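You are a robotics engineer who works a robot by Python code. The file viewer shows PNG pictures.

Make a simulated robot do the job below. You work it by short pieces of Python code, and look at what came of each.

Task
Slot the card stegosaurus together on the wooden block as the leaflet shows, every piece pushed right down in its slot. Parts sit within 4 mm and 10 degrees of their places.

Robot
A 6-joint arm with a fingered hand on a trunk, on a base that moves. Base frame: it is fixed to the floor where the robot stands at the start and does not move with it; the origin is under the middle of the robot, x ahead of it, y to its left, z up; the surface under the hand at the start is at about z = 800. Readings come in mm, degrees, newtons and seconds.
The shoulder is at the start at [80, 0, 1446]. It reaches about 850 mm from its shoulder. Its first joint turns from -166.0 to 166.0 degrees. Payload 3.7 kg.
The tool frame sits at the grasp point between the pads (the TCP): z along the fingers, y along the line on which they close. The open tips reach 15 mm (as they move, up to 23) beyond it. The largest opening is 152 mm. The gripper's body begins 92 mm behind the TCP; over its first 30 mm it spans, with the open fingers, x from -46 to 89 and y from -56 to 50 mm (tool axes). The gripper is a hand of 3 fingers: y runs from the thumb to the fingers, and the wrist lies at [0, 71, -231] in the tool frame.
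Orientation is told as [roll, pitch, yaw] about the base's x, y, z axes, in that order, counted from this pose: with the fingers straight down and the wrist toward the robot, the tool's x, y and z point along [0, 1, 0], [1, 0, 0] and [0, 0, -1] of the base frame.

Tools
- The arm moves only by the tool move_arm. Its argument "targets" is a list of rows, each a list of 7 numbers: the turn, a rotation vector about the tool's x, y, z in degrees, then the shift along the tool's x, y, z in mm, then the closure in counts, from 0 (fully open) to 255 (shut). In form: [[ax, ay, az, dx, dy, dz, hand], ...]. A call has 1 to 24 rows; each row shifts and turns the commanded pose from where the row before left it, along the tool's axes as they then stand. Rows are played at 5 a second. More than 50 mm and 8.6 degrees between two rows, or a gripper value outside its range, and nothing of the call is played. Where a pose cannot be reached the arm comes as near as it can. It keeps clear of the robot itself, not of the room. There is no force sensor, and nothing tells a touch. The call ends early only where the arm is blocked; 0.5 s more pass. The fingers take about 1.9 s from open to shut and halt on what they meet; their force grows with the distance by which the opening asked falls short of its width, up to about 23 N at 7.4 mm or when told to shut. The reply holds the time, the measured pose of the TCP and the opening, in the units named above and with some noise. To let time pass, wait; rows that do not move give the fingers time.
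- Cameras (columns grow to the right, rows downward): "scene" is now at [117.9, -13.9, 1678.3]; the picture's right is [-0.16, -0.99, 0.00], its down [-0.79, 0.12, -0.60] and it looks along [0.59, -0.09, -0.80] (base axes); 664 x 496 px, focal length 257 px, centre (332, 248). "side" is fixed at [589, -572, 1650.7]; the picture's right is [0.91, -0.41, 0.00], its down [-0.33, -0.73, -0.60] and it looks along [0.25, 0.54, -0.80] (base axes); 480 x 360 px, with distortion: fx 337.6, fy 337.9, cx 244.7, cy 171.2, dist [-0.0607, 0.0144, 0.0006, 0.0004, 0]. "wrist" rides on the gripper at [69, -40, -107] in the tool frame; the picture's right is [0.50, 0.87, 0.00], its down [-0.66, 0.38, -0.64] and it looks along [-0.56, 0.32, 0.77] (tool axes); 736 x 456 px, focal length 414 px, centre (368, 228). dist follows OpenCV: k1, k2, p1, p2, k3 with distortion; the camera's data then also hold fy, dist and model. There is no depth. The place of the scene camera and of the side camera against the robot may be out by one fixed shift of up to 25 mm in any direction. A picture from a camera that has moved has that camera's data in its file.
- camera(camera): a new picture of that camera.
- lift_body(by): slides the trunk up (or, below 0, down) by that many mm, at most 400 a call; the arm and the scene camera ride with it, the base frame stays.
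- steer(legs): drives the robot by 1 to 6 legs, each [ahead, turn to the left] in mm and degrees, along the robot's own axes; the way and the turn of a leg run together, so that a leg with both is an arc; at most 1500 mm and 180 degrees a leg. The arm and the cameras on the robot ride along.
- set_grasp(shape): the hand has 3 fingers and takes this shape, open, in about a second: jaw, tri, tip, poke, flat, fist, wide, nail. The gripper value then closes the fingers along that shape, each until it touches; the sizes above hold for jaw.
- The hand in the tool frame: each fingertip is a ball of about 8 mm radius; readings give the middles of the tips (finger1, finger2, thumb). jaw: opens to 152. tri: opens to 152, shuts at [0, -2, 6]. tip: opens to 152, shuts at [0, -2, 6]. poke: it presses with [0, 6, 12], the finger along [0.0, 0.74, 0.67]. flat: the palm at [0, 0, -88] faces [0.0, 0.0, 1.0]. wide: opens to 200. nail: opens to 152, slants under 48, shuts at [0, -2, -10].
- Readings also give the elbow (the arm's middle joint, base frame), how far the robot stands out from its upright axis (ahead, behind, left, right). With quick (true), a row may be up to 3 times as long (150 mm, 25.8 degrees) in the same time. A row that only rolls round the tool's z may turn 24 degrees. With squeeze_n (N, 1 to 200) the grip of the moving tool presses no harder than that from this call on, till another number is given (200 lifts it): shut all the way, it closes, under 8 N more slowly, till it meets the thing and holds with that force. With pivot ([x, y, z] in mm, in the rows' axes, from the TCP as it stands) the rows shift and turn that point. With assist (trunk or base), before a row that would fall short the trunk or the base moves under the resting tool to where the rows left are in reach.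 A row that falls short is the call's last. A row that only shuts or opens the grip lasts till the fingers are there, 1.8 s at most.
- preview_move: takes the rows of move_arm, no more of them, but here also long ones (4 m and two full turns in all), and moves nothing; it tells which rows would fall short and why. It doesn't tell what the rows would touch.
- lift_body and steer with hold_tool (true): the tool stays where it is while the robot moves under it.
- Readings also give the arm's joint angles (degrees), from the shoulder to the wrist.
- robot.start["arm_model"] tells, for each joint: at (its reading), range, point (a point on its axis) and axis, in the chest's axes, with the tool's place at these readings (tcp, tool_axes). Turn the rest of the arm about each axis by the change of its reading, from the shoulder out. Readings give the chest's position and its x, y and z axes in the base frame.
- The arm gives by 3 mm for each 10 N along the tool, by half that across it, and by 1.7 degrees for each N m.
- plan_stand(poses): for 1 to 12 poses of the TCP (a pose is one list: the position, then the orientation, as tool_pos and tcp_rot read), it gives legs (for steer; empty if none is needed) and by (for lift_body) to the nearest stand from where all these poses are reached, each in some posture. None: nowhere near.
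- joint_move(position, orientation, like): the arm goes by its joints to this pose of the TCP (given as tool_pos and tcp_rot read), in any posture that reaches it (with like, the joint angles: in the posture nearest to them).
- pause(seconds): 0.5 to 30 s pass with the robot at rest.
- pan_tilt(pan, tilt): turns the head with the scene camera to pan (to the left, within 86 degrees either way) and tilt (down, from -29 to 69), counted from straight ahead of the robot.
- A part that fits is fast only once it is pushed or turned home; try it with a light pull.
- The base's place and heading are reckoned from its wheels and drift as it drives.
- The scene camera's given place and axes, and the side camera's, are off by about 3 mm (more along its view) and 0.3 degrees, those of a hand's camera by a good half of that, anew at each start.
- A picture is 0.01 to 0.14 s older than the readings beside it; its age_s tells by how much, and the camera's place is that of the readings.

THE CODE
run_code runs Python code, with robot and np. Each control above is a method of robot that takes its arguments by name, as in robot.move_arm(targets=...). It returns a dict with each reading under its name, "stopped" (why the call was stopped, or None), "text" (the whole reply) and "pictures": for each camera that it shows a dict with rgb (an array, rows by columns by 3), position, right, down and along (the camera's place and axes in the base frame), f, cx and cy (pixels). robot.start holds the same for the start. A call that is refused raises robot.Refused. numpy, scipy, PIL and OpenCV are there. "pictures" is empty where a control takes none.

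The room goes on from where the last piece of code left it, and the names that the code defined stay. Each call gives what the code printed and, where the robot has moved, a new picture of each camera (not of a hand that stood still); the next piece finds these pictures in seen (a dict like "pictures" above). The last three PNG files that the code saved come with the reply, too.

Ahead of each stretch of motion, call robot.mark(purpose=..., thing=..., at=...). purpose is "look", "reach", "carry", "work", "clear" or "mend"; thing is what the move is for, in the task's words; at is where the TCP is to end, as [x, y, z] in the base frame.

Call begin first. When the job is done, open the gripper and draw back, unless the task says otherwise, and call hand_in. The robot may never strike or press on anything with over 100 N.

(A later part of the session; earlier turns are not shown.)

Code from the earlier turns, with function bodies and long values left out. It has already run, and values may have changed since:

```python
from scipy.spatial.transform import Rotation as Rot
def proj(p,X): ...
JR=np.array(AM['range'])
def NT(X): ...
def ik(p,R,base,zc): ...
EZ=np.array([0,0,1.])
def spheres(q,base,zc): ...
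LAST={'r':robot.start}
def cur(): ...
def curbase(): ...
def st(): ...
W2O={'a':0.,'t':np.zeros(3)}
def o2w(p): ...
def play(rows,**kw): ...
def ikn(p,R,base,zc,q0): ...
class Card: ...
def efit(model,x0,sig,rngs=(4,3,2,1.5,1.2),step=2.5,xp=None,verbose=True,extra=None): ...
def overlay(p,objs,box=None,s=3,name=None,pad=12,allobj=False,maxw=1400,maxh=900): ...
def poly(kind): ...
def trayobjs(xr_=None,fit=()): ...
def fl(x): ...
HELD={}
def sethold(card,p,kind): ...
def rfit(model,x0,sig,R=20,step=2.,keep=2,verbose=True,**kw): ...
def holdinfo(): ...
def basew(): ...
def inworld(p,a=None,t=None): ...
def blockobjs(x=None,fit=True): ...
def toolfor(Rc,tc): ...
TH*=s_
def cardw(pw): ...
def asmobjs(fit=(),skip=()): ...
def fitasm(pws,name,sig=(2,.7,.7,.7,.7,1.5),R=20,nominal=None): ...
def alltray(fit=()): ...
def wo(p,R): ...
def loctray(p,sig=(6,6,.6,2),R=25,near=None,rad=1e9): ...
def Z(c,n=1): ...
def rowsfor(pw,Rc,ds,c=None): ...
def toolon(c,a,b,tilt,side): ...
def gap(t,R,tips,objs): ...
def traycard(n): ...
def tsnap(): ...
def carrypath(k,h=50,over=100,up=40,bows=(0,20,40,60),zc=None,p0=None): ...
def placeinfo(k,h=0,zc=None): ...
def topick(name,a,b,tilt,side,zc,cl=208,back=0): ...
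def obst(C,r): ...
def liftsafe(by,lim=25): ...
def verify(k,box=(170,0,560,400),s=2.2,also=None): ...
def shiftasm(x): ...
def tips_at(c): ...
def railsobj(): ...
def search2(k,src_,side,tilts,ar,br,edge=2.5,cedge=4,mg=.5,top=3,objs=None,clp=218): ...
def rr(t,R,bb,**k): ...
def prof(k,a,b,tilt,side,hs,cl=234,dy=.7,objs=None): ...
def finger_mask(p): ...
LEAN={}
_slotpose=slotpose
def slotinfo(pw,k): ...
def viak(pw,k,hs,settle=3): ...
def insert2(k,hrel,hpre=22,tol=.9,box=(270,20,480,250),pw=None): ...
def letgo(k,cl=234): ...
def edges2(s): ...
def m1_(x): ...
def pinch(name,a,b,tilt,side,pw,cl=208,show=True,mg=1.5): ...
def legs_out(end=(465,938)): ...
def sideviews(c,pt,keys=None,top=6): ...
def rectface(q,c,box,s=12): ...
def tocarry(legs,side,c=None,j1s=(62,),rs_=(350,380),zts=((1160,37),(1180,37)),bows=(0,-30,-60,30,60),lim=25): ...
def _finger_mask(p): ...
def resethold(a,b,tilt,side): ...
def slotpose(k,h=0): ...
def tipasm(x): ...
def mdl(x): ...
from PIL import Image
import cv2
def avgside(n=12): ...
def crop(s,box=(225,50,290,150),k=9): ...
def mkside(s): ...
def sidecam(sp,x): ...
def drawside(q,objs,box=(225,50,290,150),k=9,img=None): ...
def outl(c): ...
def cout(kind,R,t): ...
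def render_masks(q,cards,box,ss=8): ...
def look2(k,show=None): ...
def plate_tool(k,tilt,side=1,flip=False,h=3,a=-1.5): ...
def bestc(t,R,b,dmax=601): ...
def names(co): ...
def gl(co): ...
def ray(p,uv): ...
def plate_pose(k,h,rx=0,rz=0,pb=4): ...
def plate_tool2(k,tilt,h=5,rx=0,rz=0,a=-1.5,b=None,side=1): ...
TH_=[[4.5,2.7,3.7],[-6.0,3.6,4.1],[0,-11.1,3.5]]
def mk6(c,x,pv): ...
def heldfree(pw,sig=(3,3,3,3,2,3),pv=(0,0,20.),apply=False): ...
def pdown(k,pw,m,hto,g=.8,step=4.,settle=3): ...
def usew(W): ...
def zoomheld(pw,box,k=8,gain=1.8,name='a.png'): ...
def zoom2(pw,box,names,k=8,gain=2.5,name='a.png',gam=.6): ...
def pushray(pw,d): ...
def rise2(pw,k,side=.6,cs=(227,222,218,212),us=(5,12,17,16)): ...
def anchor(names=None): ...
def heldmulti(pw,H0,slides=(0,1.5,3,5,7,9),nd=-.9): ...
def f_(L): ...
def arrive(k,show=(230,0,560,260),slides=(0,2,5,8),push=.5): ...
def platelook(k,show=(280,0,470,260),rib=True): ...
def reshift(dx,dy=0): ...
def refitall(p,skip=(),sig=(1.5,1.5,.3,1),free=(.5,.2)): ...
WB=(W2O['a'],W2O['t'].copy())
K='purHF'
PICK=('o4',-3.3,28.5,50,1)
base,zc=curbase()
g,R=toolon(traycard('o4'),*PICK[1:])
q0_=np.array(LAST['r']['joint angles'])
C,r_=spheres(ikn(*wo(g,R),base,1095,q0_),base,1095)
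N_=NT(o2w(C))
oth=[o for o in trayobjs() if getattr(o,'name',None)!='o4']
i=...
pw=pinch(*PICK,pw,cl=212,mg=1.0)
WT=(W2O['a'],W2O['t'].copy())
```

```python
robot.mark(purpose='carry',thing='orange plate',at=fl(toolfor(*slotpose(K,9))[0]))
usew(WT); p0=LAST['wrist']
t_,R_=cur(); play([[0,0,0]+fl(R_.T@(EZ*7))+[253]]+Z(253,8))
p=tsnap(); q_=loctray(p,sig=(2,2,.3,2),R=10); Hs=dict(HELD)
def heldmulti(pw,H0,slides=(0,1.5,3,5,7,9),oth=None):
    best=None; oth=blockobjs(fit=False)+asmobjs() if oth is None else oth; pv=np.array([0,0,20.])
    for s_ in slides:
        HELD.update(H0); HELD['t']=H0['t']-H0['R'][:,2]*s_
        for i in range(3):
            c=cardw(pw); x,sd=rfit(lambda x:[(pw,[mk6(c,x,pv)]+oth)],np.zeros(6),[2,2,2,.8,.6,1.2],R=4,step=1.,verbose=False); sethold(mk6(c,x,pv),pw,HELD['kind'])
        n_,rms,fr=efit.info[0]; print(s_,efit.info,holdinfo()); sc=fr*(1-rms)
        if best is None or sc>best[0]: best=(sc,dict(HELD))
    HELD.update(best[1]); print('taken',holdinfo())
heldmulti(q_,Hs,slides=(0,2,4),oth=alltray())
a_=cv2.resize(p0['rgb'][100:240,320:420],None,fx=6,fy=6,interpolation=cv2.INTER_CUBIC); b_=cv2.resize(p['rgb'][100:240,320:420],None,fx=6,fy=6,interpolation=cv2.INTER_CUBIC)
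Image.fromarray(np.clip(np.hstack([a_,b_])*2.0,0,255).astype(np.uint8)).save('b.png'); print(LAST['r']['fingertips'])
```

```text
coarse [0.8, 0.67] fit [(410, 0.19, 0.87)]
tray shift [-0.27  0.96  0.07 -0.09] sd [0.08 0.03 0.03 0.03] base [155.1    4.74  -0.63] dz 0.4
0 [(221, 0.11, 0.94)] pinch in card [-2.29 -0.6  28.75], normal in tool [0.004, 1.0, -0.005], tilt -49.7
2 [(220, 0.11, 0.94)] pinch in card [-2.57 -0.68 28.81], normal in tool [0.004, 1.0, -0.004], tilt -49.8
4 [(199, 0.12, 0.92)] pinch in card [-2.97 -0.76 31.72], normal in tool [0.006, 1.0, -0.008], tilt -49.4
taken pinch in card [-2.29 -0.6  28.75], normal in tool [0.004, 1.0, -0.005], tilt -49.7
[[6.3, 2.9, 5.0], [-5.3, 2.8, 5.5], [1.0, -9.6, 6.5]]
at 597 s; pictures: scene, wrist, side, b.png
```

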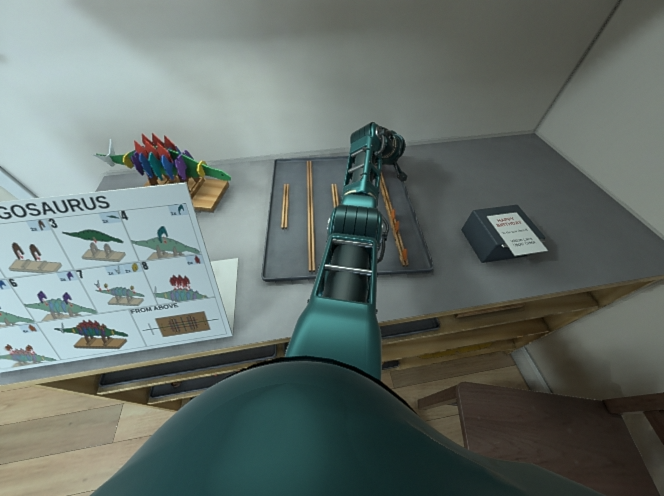

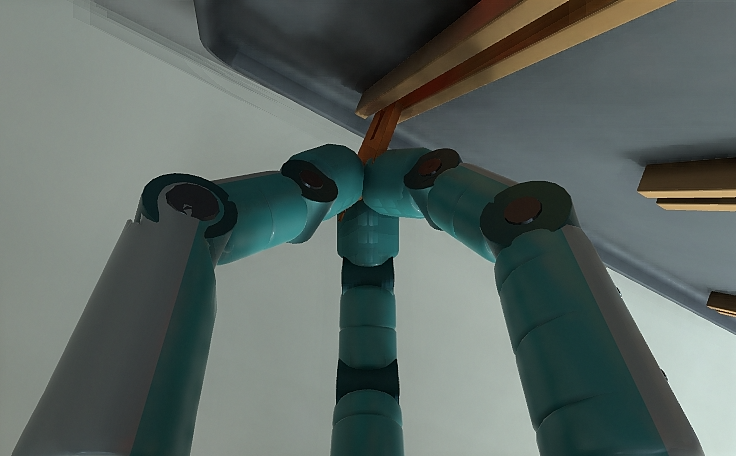

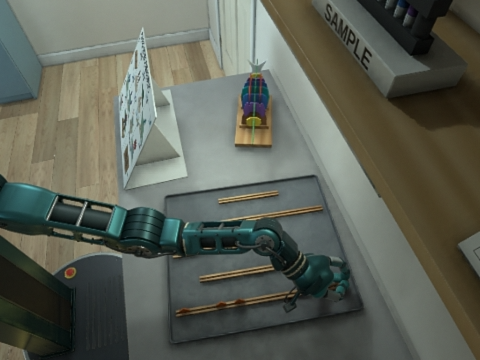

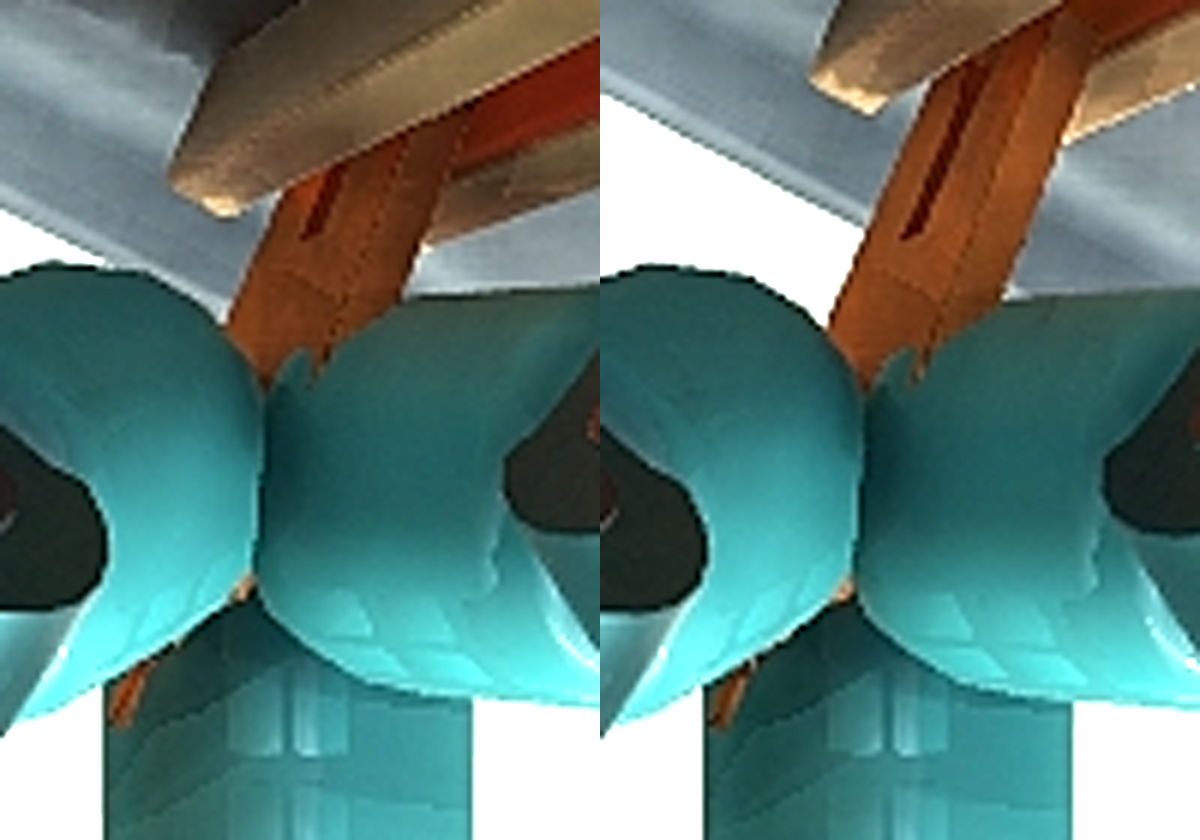

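```python
usew(WB)
liftsafe(1372-curbase()[1])
p=tsnap(); q_=inworld(p); Hs=dict(HELD); heldmulti(q_,Hs,slides=(0,-1.5,2))
zoom2(q_,(325,85,420,230),[],k=6,gain=1.6,name='b.png')
placeinfo(K,9)
out=carrypath(K,h=42,over=90,up=0,bows=(-20,0,20)); o_=max(out,key=lambda o:min(o[0],o[3]['model']+15)); assert o_[0]>33 and o_[3]['d']<603 and o_[3]['model']>12
r=play(o_[2]+Z(253,3)); print(r.get('stopped'))
pw,m,r=arrive(K,slides=(0,2)); placeinfo(K,9)
```

```text
trunk 1094 by 278 {'leaf': 190, 'wall': 71, 'shelf': 59, 'handle': 930, 'table': 75}
0 [(227, 0.1, 0.96)] pinch in card [-2.35 -0.6  28.58], normal in tool [0.007, 1.0, -0.011], tilt -51.0
-1.5 [(227, 0.11, 0.96)] pinch in card [-2.24 -0.57 28.54], normal in tool [0.007, 1.0, -0.012], tilt -51.0
2 [(226, 0.1, 0.96)] pinch in card [-2.52 -0.64 28.65], normal in tool [0.006, 1.0, -0.011], tilt -51.0
taken pinch in card [-2.35 -0.6  28.58], normal in tool [0.007, 1.0, -0.011], tilt -51.0
h 9 reach 591 [ -14.   46.    0.   40.   18.  -27. -137.] {'leaf': 38, 'wall': 132, 'shelf': 230, 'handle': 501, 'table': 162} open {'body': 2.6, 'purH': 2.3, 'blueHF': 6.1} shut {'body': 4.4, 'purH': 3.7, 'blueHF': 6.2}
-20 {'leaf': 47, 'wall': 52, 'shelf': 65, 'handle': 501, 'table': 195, 'model': 20, 'held': 34, 'd': 595} 16
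0 {'leaf': 47, 'wall': 52, 'shelf': 63, 'handle': 501, 'table': 195, 'model': 20, 'held': 35, 'd': 594} 16
20 {'leaf': 47, 'wall': 52, 'shelf': 61, 'handle': 501, 'table': 195, 'model': 20, 'held': 37, 'd': 594} 16
None
block fit [(1102, 0.34, 0.92)] shift [-0.05 -0.13  0.09 -2.27  0.26 -0.1 ]
refit 0 [(1078, 0.33, 0.93)] [-0.15 -0.32  0.03 -0.09  0.43 -0.22 -0.   -0.   -0.05] body at [-0.72  1.17 53.5 ]
0 [(229, 0.13, 0.94)] pinch in card [-1.76 -0.38 28.41], normal in tool [0.005, 1.0, -0.014], tilt -51.5
2 [(230, 0.13, 0.95)] pinch in card [-1.93 -0.43 28.47], normal in tool [0.005, 1.0, -0.014], tilt -51.5
taken pinch in card [-1.93 -0.43 28.47], normal in tool [0.005, 1.0, -0.014], tilt -51.5
coarse [0.91] fit [(162, 0.16, 1.0)]
purH change [ 0.38 -1.3   0.02  1.19  0.04  0.59] sd [0.39 0.12 0.29 0.13 0.15 0.19] -> at [-60.27  -0.09  67.02] rot [ 0.44  0.03 -1.3 ] off [-0.62 -0.29  0.22]
purHF at slot (along,across,height) [ 2.2  -1.11 44.35] rot [ 1.53  0.23 -0.26]
h 9 reach 590 [ -14.   45.    0.   41.   19.  -26. -139.] {'leaf': 35, 'wall': 134, 'shelf': 236, 'handle': 501, 'table': 161} open {'body': 3.4, 'purH': 2.2, 'blueHF': 7.0} shut {'body': 5.1, 'purH': 5.3, 'blueHF': 8.2}
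at 605 s; pictures: scene, wrist, side, b.png, a.png
```

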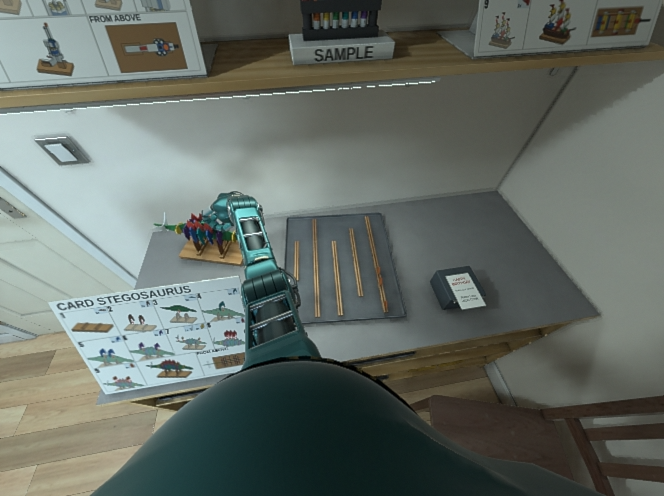

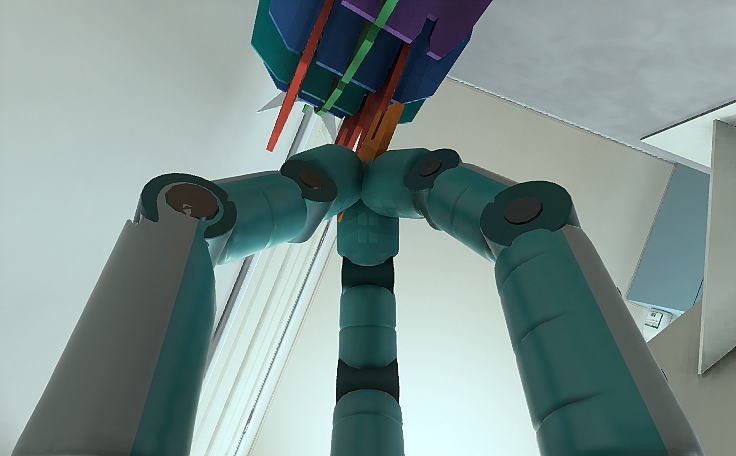

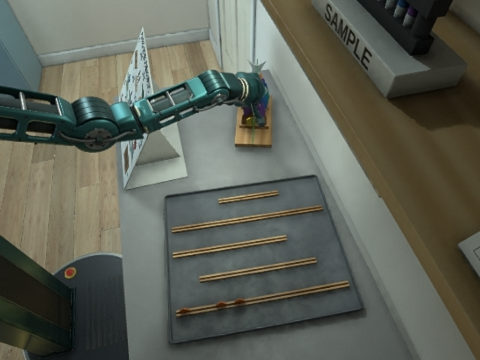

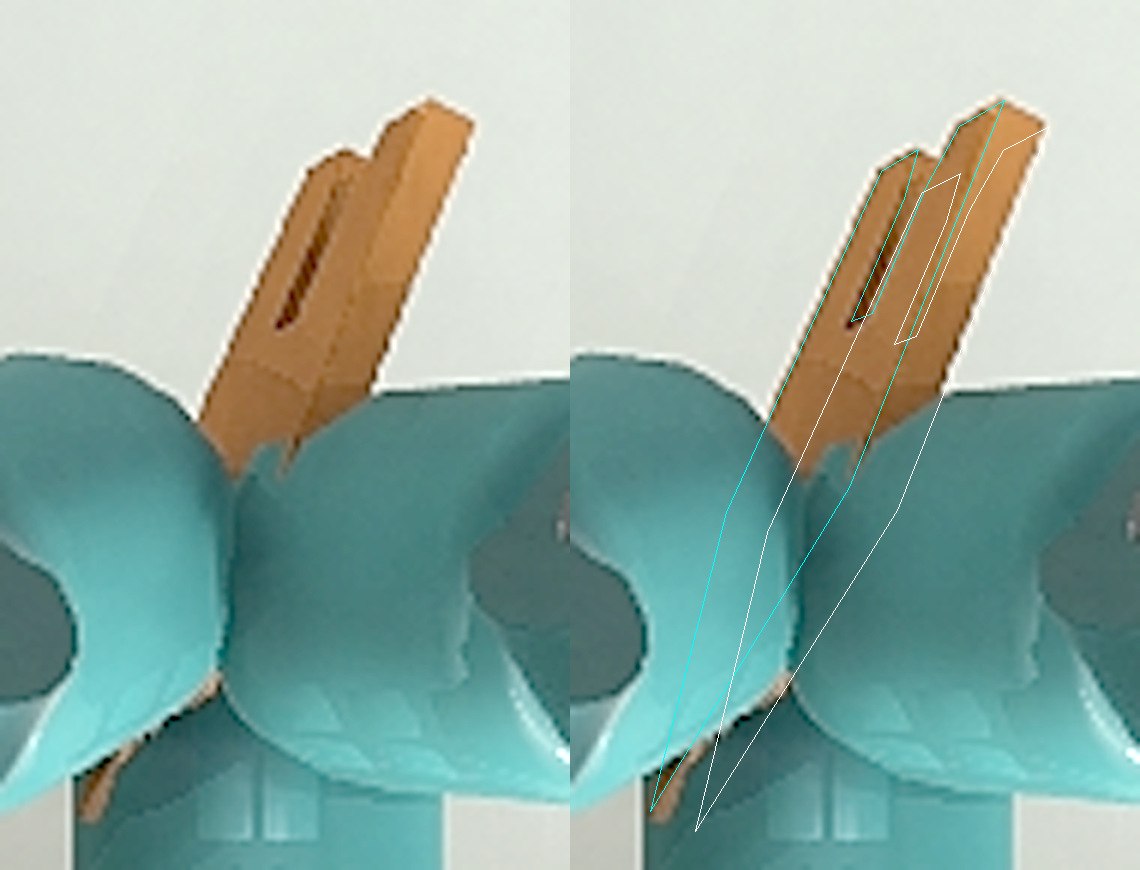

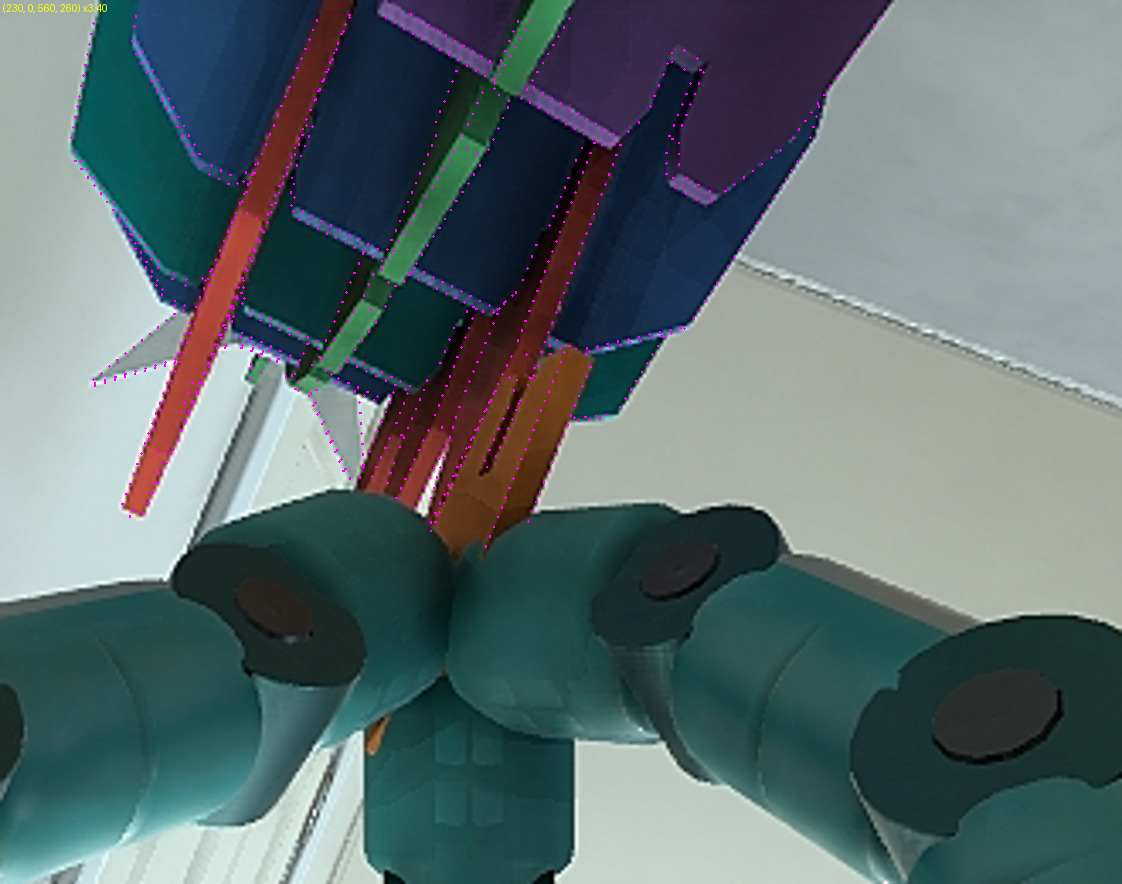

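```python
def depthscan(q,H0,ds,oth=[],box=(330,205,355,230)):
    out={}; ims=[]
    for d in ds:
        HELD.update(H0); pushray(q,d); c=cardw(q); pv=c.w([0,0,8]); v=pv-q['position']; v/=np.linalg.norm(v); e1_=np.cross(v,EZ); e1_/=np.linalg.norm(e1_); e2_=np.cross(v,e1_)
        def mk_(x):
            M=Rot.from_rotvec(np.radians(x[:3])).as_matrix(); return Card(c.poly,TH,M@c.R,pv+M@(c.t-pv)+x[3]*e1_+x[4]*e2_,fit=True)
        x,sd=rfit(lambda x:[(q,[mk_(x)]+oth)],np.zeros(5),[2,2,2,1,1],R=4,step=1.,verbose=False); cc=mk_(x); sethold(cc,q,HELD['kind']); out[d]=dict(HELD)
        top=poly(HELD['kind'])[:,1].max(); print(d,efit.info,holdinfo(),'apex',proj(q,cc.w([0,-1.4,top])))
        k=12; im=cv2.resize(q['rgb'][box[1]:box[3],box[0]:box[2]],None,fx=k,fy=k,interpolation=cv2.INTER_CUBIC).astype(float); im=(np.clip(im*1.8/255,0,1)**.7*255).astype(np.uint8)
        uv=proj(q,cout(HELD['kind'],cc.R,cc.t-cc.R[:,1]*1.4)); cv2.polylines(im,[((uv-box[:2]+.5)*k).astype(np.int32)],True,(255,255,255),1); ims.append(im)
    Image.fromarray(np.hstack(ims)).save('b.png'); HELD.update(H0); return out
Ha=dict(HELD); heldmulti(q_,Ha,slides=(0,)); Hq=dict(HELD)
DS=depthscan(q_,Hq,(-3,-1.5,0,1.5))
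```

```text
0 [(227, 0.1, 0.96)] pinch in card [-2.26 -0.58 28.55], normal in tool [0.007, 1.0, -0.012], tilt -51.0
taken pinch in card [-2.26 -0.58 28.55], normal in tool [0.007, 1.0, -0.012], tilt -51.0
-3 [(228, 0.11, 0.96)] pinch in card [ 0.35  0.06 27.56], normal in tool [0.014, 1.0, -0.015], tilt -51.4 apex [336.76 222.44]
-1.5 [(227, 0.1, 0.95)] pinch in card [-0.95 -0.26 28.05], normal in tool [0.01, 1.0, -0.014], tilt -51.2 apex [337.3  221.16]
0 [(228, 0.1, 0.96)] pinch in card [-2.26 -0.58 28.55], normal in tool [0.007, 1.0, -0.012], tilt -51.0 apex [337.82 219.89]
1.5 [(226, 0.1, 0.96)] pinch in card [-3.55 -0.91 29.05], normal in tool [0.004, 1.0, -0.01], tilt -50.8 apex [338.35 218.65]
at 605 s; pictures: b.png
```

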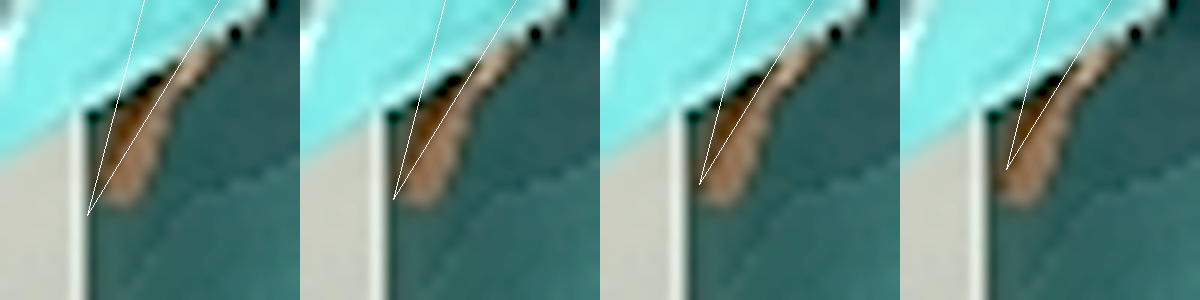

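```python
HELD.update(DS[0]); HELD['push']=0; pushray(pw,.2); m,r=slotinfo(pw,K)
LEAN[K]=(0,.7,6)
viak(pw,K,[34,24])
pw,m,r=platelook(K)
if abs(m[0])<2 and abs(m[1])<1.4 and abs(r).max()<1.5:
    pdown(K,pw,m,13.3,g=.75); pw,m,r=platelook(K)
    print({a:v for a,v in gap(*pw['tool'],TH_,asmobjs()).items() if v<12})
```

```text
purHF at slot (along,across,height) [ 2.45 -1.11 44.36] rot [ 1.35 -0.24 -0.27]
refit 0 [(867, 0.32, 0.95)] [-1.47 -0.44  0.69  1.27  0.28 -0.14 -0.    0.    0.15] body at [-0.72  1.21 53.51]
hold [(233, 0.11, 0.97)] [ 0.33 -0.18 -0.22 -0.05 -0.05 -0.07]
coarse [0.91] fit [(303, 0.2, 0.98)]
purH change [-0.03 -0.17 -0.92 -0.15 -0.03  0.03] sd [0.17 0.07 0.17 0.05 0.09 0.05] -> at [-60.3    0.07  67.04] rot [ 0.4   0.02 -2.22] off [-0.65 -0.13  0.24]
purHF at slot (along,across,height) [-0.8   1.28 23.04] rot [-0.04 -0.04  0.13]
refit 0 [(753, 0.39, 0.89)] [-0.05 -0.42 -0.01  1.51  0.58 -0.31 -0.   -0.    0.34] body at [-0.72  1.31 53.51]
hold [(205, 0.11, 0.97)] [ 0.16  0.23 -0.17 -0.08 -0.06 -0.08]
coarse [0.88] fit [(357, 0.21, 0.97)]
purH change [-0.16 -0.48 -0.37 -0.08 -0.02 -0.15] sd [0.18 0.06 0.17 0.05 0.09 0.05] -> at [-60.31   0.17  66.9 ] rot [ 0.22 -0.11 -2.6 ] off [-0.66 -0.03  0.1 ]
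purHF at slot (along,across,height) [ 0.98 -0.19 13.83] rot [ 0.13 -0.55  0.42]
{'body': 10.2, 'purH': 10.2, 'blueHF': 9.3}
at 609 s; pictures: scene, wrist, side, a.png
```

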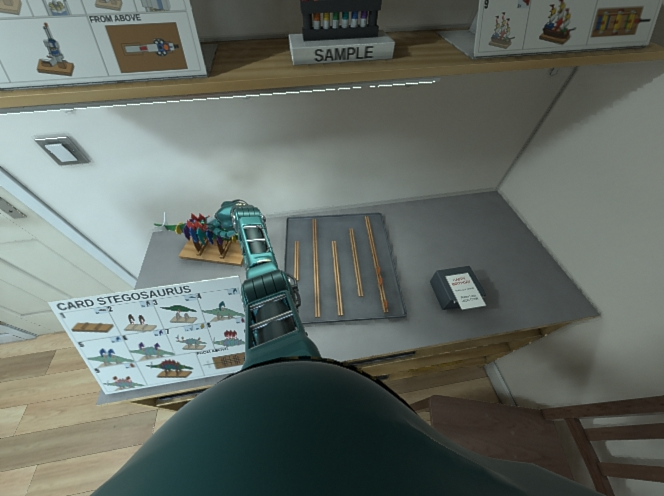

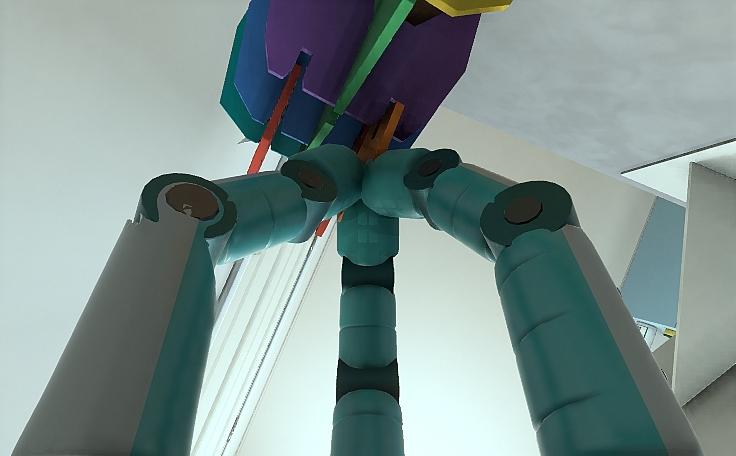

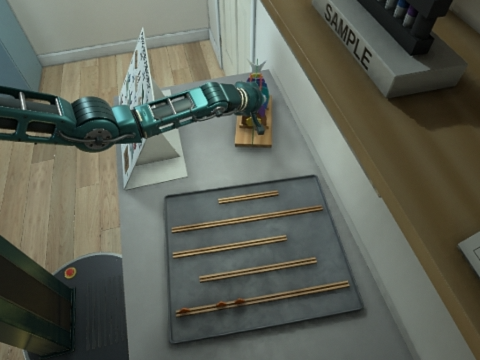

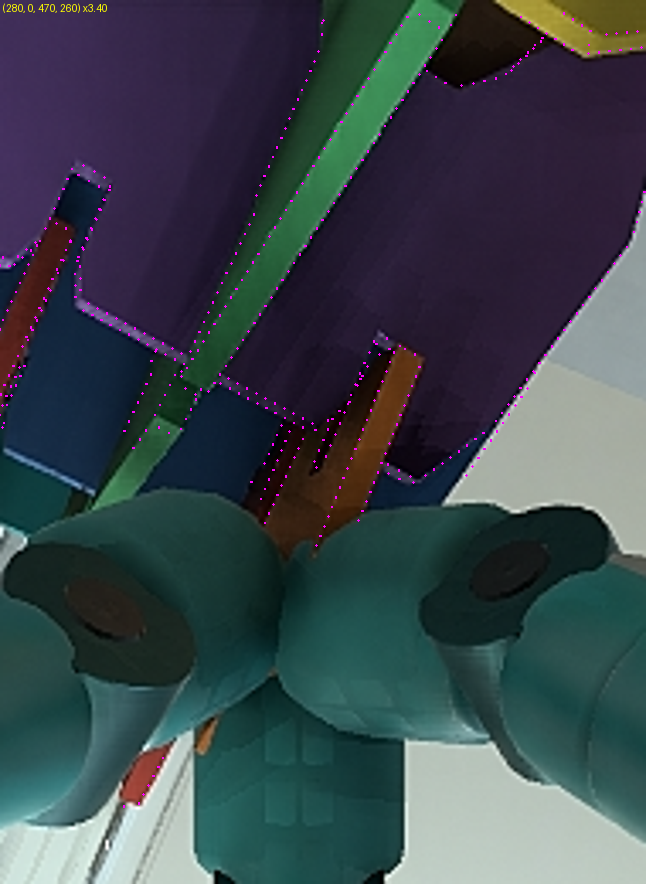

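```python
Rc,tc=_slotpose(K)
play(rowsfor(pw,Rc,[(-1.3,.1,-1),(0,0,-2.4),(0,0,-2.4)],c=253)+Z(253,3)); pw,m,r=platelook(K)
print({a:v for a,v in gap(*pw['tool'],tips_at(230),asmobjs()).items() if v<10})
```

```text
refit 0 [(733, 0.27, 0.89)] [ 1.08  0.58 -0.14 -1.36  0.58 -0.3   0.   -0.   -0.02] body at [-0.72  1.3  53.51]
hold [(166, 0.11, 0.96)] [ 0.4   0.23 -0.01 -0.08 -0.07 -0.07]
coarse [0.9] fit [(343, 0.17, 0.97)]
purH change [-0.02  0.02 -0.15 -0.05 -0.05 -0.04] sd [0.19 0.07 0.18 0.05 0.08 0.04] -> at [-60.36   0.22  66.86] rot [ 0.2  -0.11 -2.74] off [-0.71  0.02  0.06]
purHF at slot (along,across,height) [-1.41 -0.51  8.53] rot [ 0.08 -0.5   0.59]
{'body': 3.4, 'purH': 3.6, 'blueHF': 7.7}
at 611 s; pictures: scene, wrist, side, a.png
```

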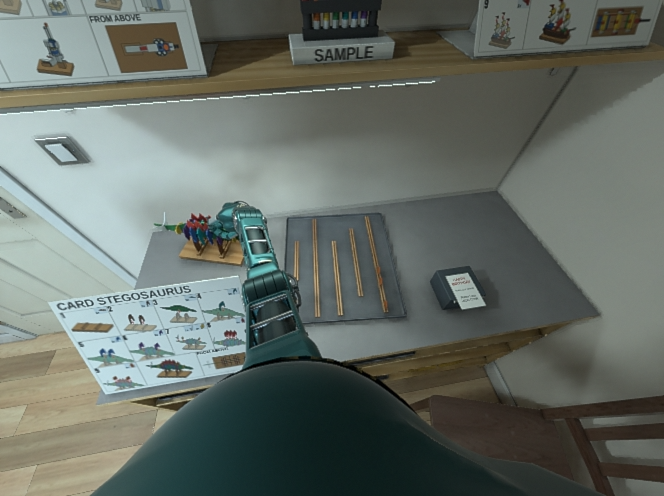

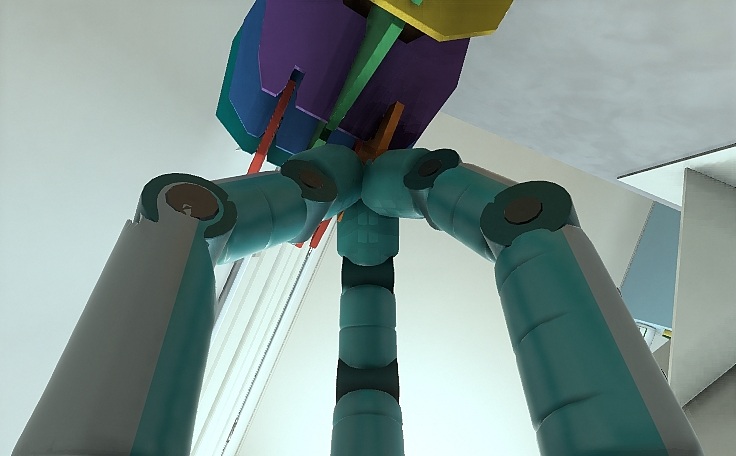

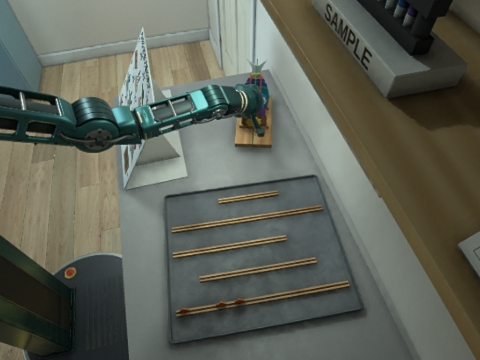

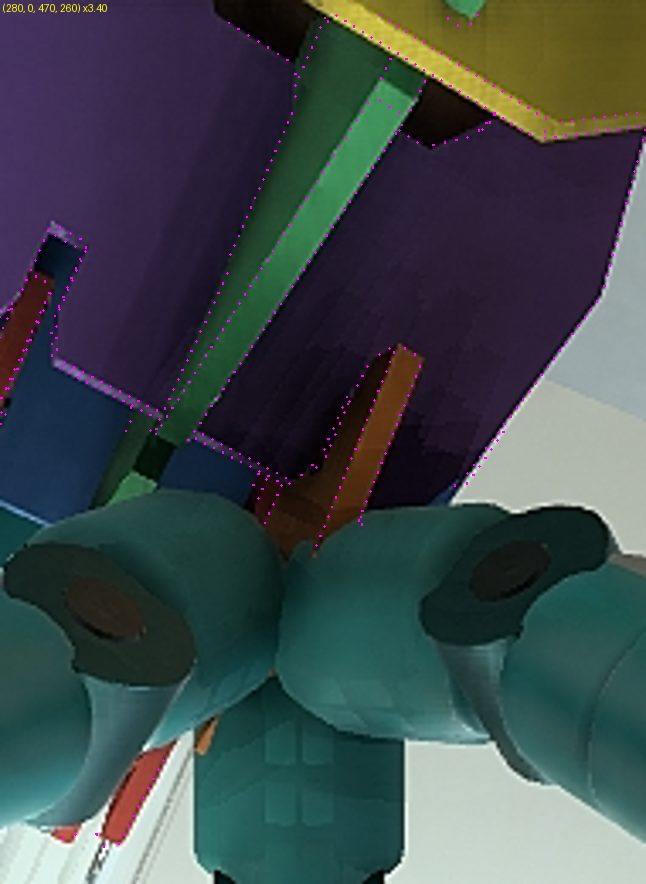

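```python
Rc,tc=_slotpose(K)
play(rowsfor(pw,Rc,[(0,.2,-1.7)],c=253)+Z(253,2))
pw,m,r=platelook(K,show=None); g_={a:v for a,v in gap(*pw['tool'],tips_at(230),asmobjs()).items() if v<10}; print(g_)
assert m[2]<8.2 and min(g_.values())>.3
letgo(K,cl=230)
pw=verify(K,box=(250,0,500,280),s=3.2)
t0,R0=pw['tool']
for u in (0,5,10,20,30): print(u,{a:v for a,v in gap(t0+Rc@[0,0,u],R0,LAST['r']['fingertips'],asmobjs()).items() if v<8})
```

```text
refit 0 [(809, 0.29, 0.97)] [-1.18 -0.69  0.13 -0.9   0.66 -0.34 -0.    0.   -0.03] body at [-0.72  1.29 53.51]
hold [(156, 0.11, 0.95)] [ 0.29  0.24 -0.01 -0.08 -0.04 -0.07]
coarse [0.91] fit [(340, 0.17, 0.97)]
purH change [-0.12  0.06 -0.01 -0.07 -0.02 -0.05] sd [0.18 0.07 0.18 0.05 0.08 0.04] -> at [-60.38   0.29  66.81] rot [ 0.08 -0.08 -2.76] off [-0.73  0.09  0.01]
purHF at slot (along,across,height) [-1.41 -0.56  6.72] rot [ 0.09 -0.67  0.63]
{'body': 1.6, 'purH': 3.1, 'blueHF': 7.0}
open [[13.1, 6.5, 6.1], [-13.3, 5.7, 6.1], [-0.2, -16.2, 6.6]]
block fit [(769, 0.36, 0.89)] shift [0.59 1.05 0.06 0.82 0.18 0.06]
refit 0 [(746, 0.32, 0.87)] [ 0.89  0.5  -0.25 -0.52  0.16 -0.08  0.   -0.   -0.73] body at [-0.72  1.09 53.5 ]
coarse [0.93, 0.87] fit [(133, 0.09, 0.96)]
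purHF change [-0.71 -0.32  1.89 -0.33 -0.01 -0.11] sd [0.19 0.62 0.2  0.45 0.14 0.12] -> at [-59.97  16.68  97.37] rot [-1.53 -0.39 -0.86] off [-0.32  0.48 -0.33]
0 {'body': 1.4, 'purH': 4.1, 'blueHF': 6.7, 'purHF': -0.5}
5 {'body': 6.0, 'purH': 6.3, 'purHF': 0.6}
10 {'purHF': 2.2}
20 {'purHF': 6.5}
30 {}
at 613 s; pictures: scene, wrist, side, a.png
```

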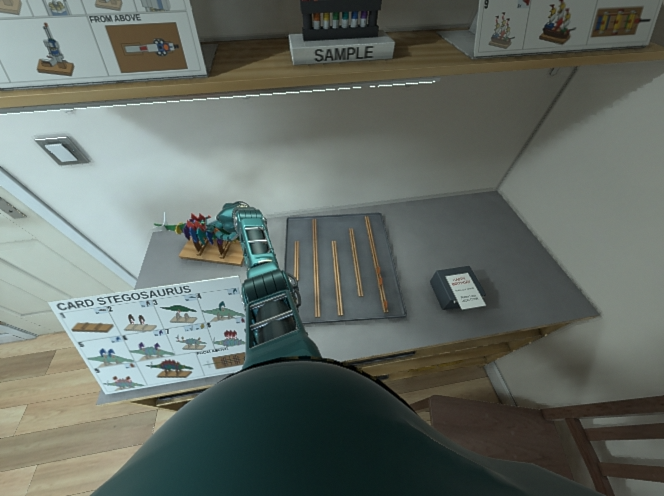

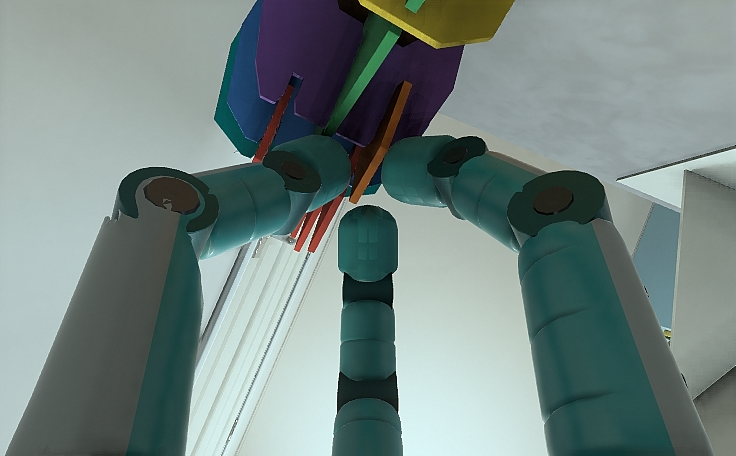

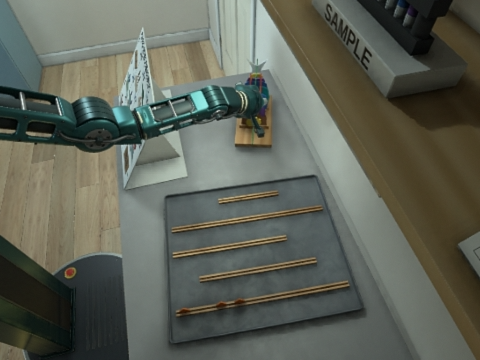

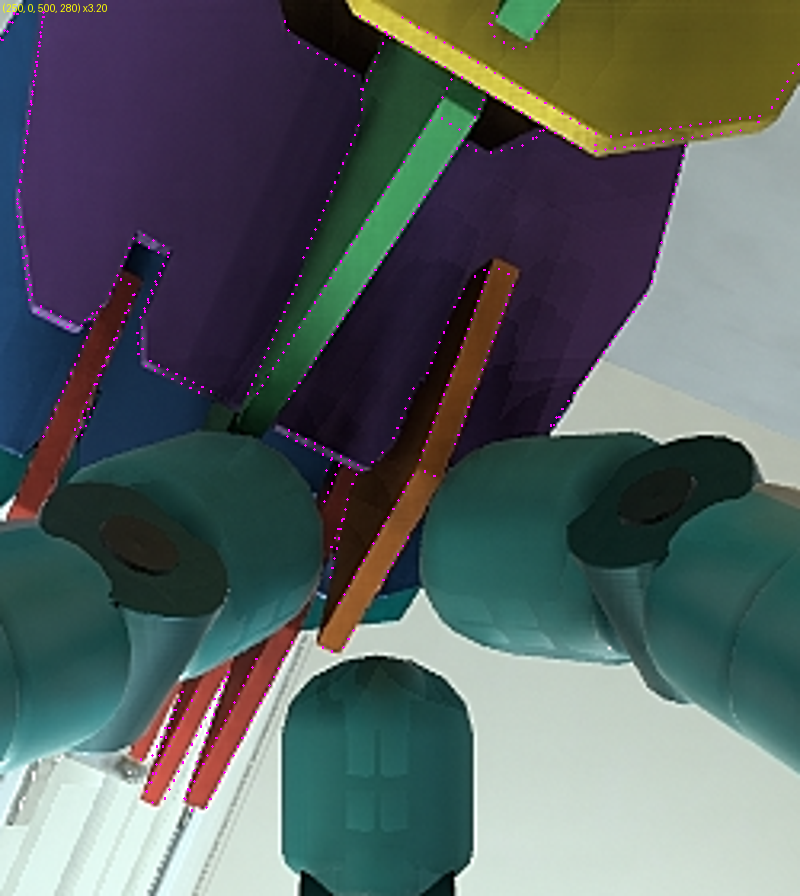

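```python
rise2(pw,K,side=.8)
p=tsnap(); pw=refitall(p)
for k in ('purH','purHF'): fitasm([pw],k,sig=(1.,1.,3,.5,.3,.5),R=8)
overlay(pw,blockobjs()+asmobjs(('all',)),box=(230,0,550,220),s=3.2,name='b.png')
WB=(W2O['a'],W2O['t'].copy()); b=basew(); print('block frame',b); anchor(['purH','purHF'])
K='purHW'
for tl in (38,42,46):
  for h in (8.5,10.5):
    t,R=plate_tool2(K,tl,h=h,a=-2.5,b=30); print(tl,h,rr(t,R,b),{a:v for a,v in gap(t,R,tips_at(230),asmobjs()).items() if v<8},{a:v for a,v in gap(t,R,TH_,asmobjs()).items() if v<8})
usew(WT); PICK=('o3',-2.4,30,41,1); print(rr(*toolon(traycard('o3'),*PICK[1:]),basew()))
```

```text
5 {'purHF': 2.6}
17 {}
34 {}
50 {}
refit 0 [(1136, 0.31, 0.95)] [ 0.54 -0.06 -0.56  1.31  0.24 -0.13  0.   -0.    0.21] body at [-0.72  1.15 53.5 ]
coarse [0.94] fit [(47, 0.18, 1.0)]
purH change [-0.1  -0.64  0.1   0.48  0.13  0.16] sd [0.62 0.33 0.81 0.28 0.29 0.31] -> at [-60.27  -0.22  66.97] rot [-0.03 -1.24 -2.66] off [-0.62 -0.42  0.17]
coarse [0.95] fit [(97, 0.11, 0.99)]
purHF change [-0.14 -0.14  0.69  0.23 -0.36  0.35] sd [0.29 0.76 0.24 0.43 0.15 0.28] -> at [-59.76  16.22  97.79] rot [-1.47 -0.52 -0.17] off [-0.11  0.02  0.09]
block frame [157.89  -4.59   0.23]
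purH [ 0.15 -0.12  0.01] [-0.05 -2.02 -2.4 ]
purHF [-0.36 -0.19  0.27] [-0.21 -0.58  2.48]
38 8.5 c41@1330(1300-1330 m39) {'body': 1.0, 'purH': 5.5, 'blueHW': 7.5} {'body': 6.2}
38 10.5 c49@1340(1300-1340 m40) {'body': 2.7, 'purH': 6.8} {'body': 7.9}
42 8.5 c45@1340(1290-1340 m42) {'body': 0.1, 'purH': 4.6} {'body': 5.9, 'purH': 7.7}
42 10.5 c45@1340(1290-1340 m42) {'body': 1.8, 'purH': 5.9} {'body': 7.6}
46 8.5 c49@1350(1260-1350 m42) {'body': -0.8, 'purH': 3.8, 'purHF': 7.8} {'body': 5.6, 'purH': 7.3}
46 10.5 c49@1350(1260-1350 m42) {'body': 1.0, 'purH': 5.0} {'body': 7.3}
c58@1420(1210-1470 m72)
at 615 s; pictures: scene, wrist, side, b.png
```

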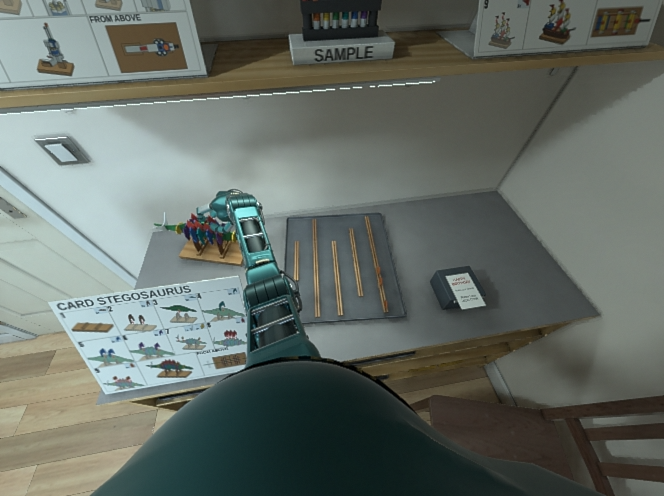

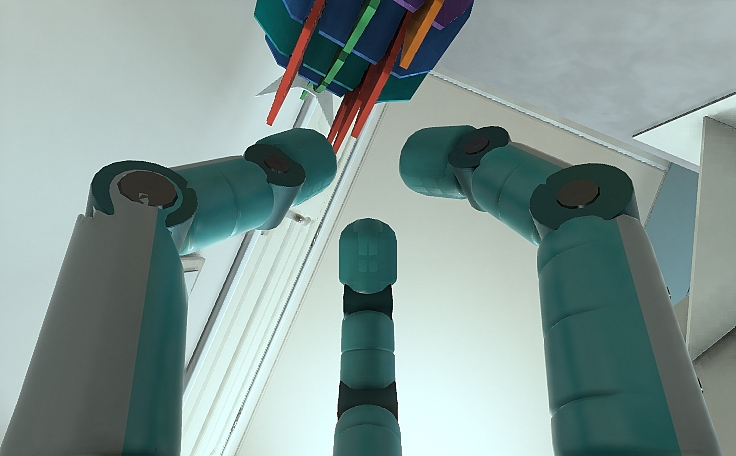

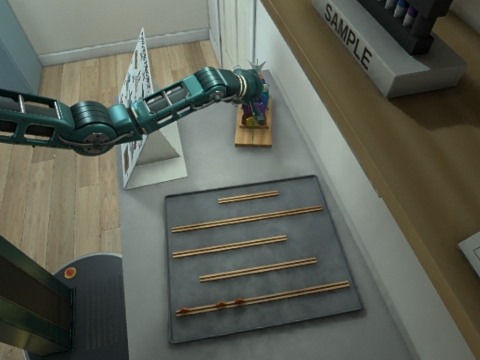

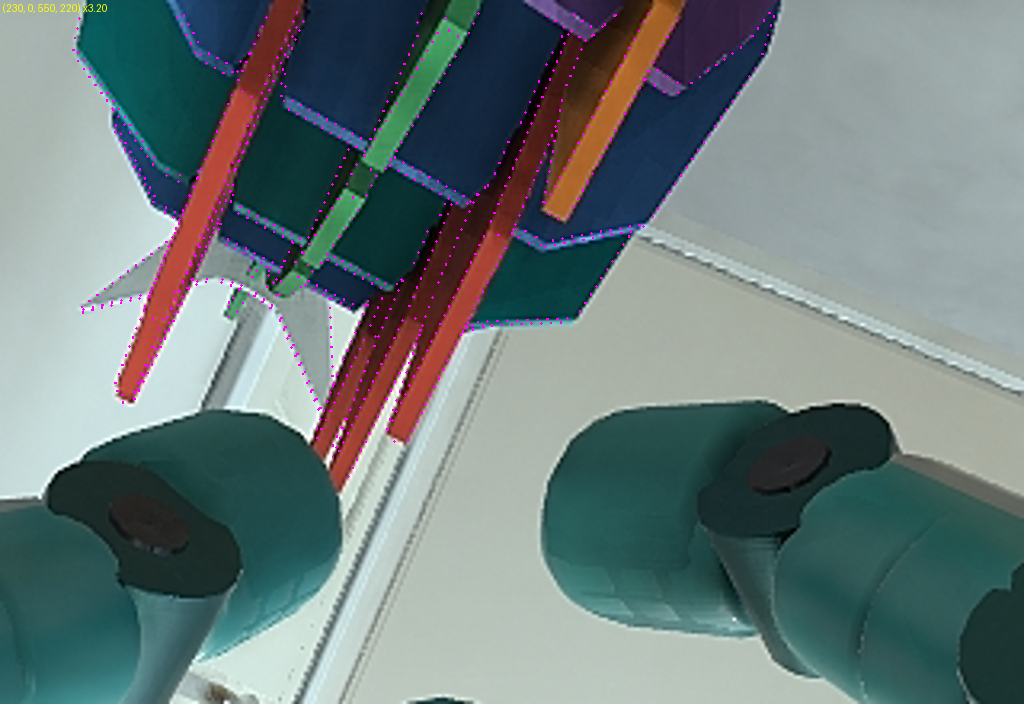

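```python
PICK=('o3',-1.8,29.5,37,1)
pw=topick(*PICK,zc=1322,cl=212)
assert efit.info[0][2]>.85
pw=pinch(*PICK,pw,cl=212)
WT=(W2O['a'],W2O['t'].copy())
def lifttest(dest):
    robot.mark(purpose='carry',thing='orange plate',at=fl(dest))
    p0=LAST['wrist']; t_,R_=cur(); play([[0,0,0]+fl(R_.T@(EZ*7))+[253]]+Z(253,7))
    p=tsnap(); q=loctray(p,sig=(2,2,.3,2),R=10); heldmulti(q,dict(HELD),slides=(0,2,4),oth=alltray())
    ims=[cv2.resize(x['rgb'][90:240,315:420],None,fx=5.5,fy=5.5,interpolation=cv2.INTER_CUBIC) for x in (p0,p)]
    Image.fromarray(np.clip(np.hstack(ims)*2.0,0,255).astype(np.uint8)).save('b.png'); print(LAST['r']['fingertips']); return q
LEAN.pop(K,None)
q_=lifttest(toolfor(*slotpose(K,9))[0])
```

```text
reach at pinch 483
approach {'leaf': 55, 'wall': 134, 'shelf': 189, 'handle': 523, 'table': 158, 'model': 36} bow 0 end [ 26.  15.   0.  98. -28. -68. -98.] {'leaf': 215, 'wall': 333, 'shelf': 353, 'handle': 994, 'table': 108}
coarse [0.91, 0.85] fit [(1144, 0.22, 0.95)]
tray shift [-0.93  2.2   0.11  1.2 ] sd [0.12 0.02 0.01 0.03] base [154.73   2.65  -0.67] dz 1.7
hover err [ 6.3  -1.46 -0.86]
nearest rail6 4.2
coarse [0.86] fit [(1145, 0.2, 0.92)]
tray shift [ 0.27 -0.94 -0.15 -1.22] sd [0.05 0.01 0.01 0.02] base [153.81   2.06  -0.52] dz 0.4
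piece [ 0.59  0.24 -0.12] [(222, 0.11, 0.98)]
err [-2.09  0.27  0.43] [ 0.01 -0.1   0.13]
[[6.5, 2.8, 3.8], [-6.2, 3.7, 5.3], [0.5, -10.2, 5.8]]
held fit [(82, 0.16, 0.85)] q 0.85 change [-2.5  -0.54  0.44 -0.29  1.38  0.43] | pinch in card [-1.53 -1.36 29.01], normal in tool [0.03, 0.999, 0.03], tilt -36.4
[[6.5, 2.8, 3.8], [-6.2, 3.7, 5.3], [0.5, -10.2, 5.8]]
coarse [0.92] fit [(1145, 0.18, 0.98)]
tray shift [-0.58 -0.05 -0.09  0.41] sd [0.06 0.02 0.02 0.02] base [153.91   1.23  -0.43] dz 0.8
0 [(274, 0.12, 0.91)] pinch in card [-0.37 -1.04 29.08], normal in tool [0.044, 0.999, 0.021], tilt -38.3
2 [(273, 0.12, 0.91)] pinch in card [-0.41 -1.05 29.09], normal in tool [0.044, 0.999, 0.022], tilt -38.3
4 [(279, 0.12, 0.91)] pinch in card [-1.4  -1.33 29.39], normal in tool [0.05, 0.998, 0.03], tilt -40.3
taken pinch in card [-0.37 -1.04 29.08], normal in tool [0.044, 0.999, 0.021], tilt -38.3
[[5.7, 3.3, 4.0], [-6.2, 3.7, 5.3], [0.5, -10.2, 5.8]]
at 625 s; pictures: scene, wrist, side, a.png, b.png
```

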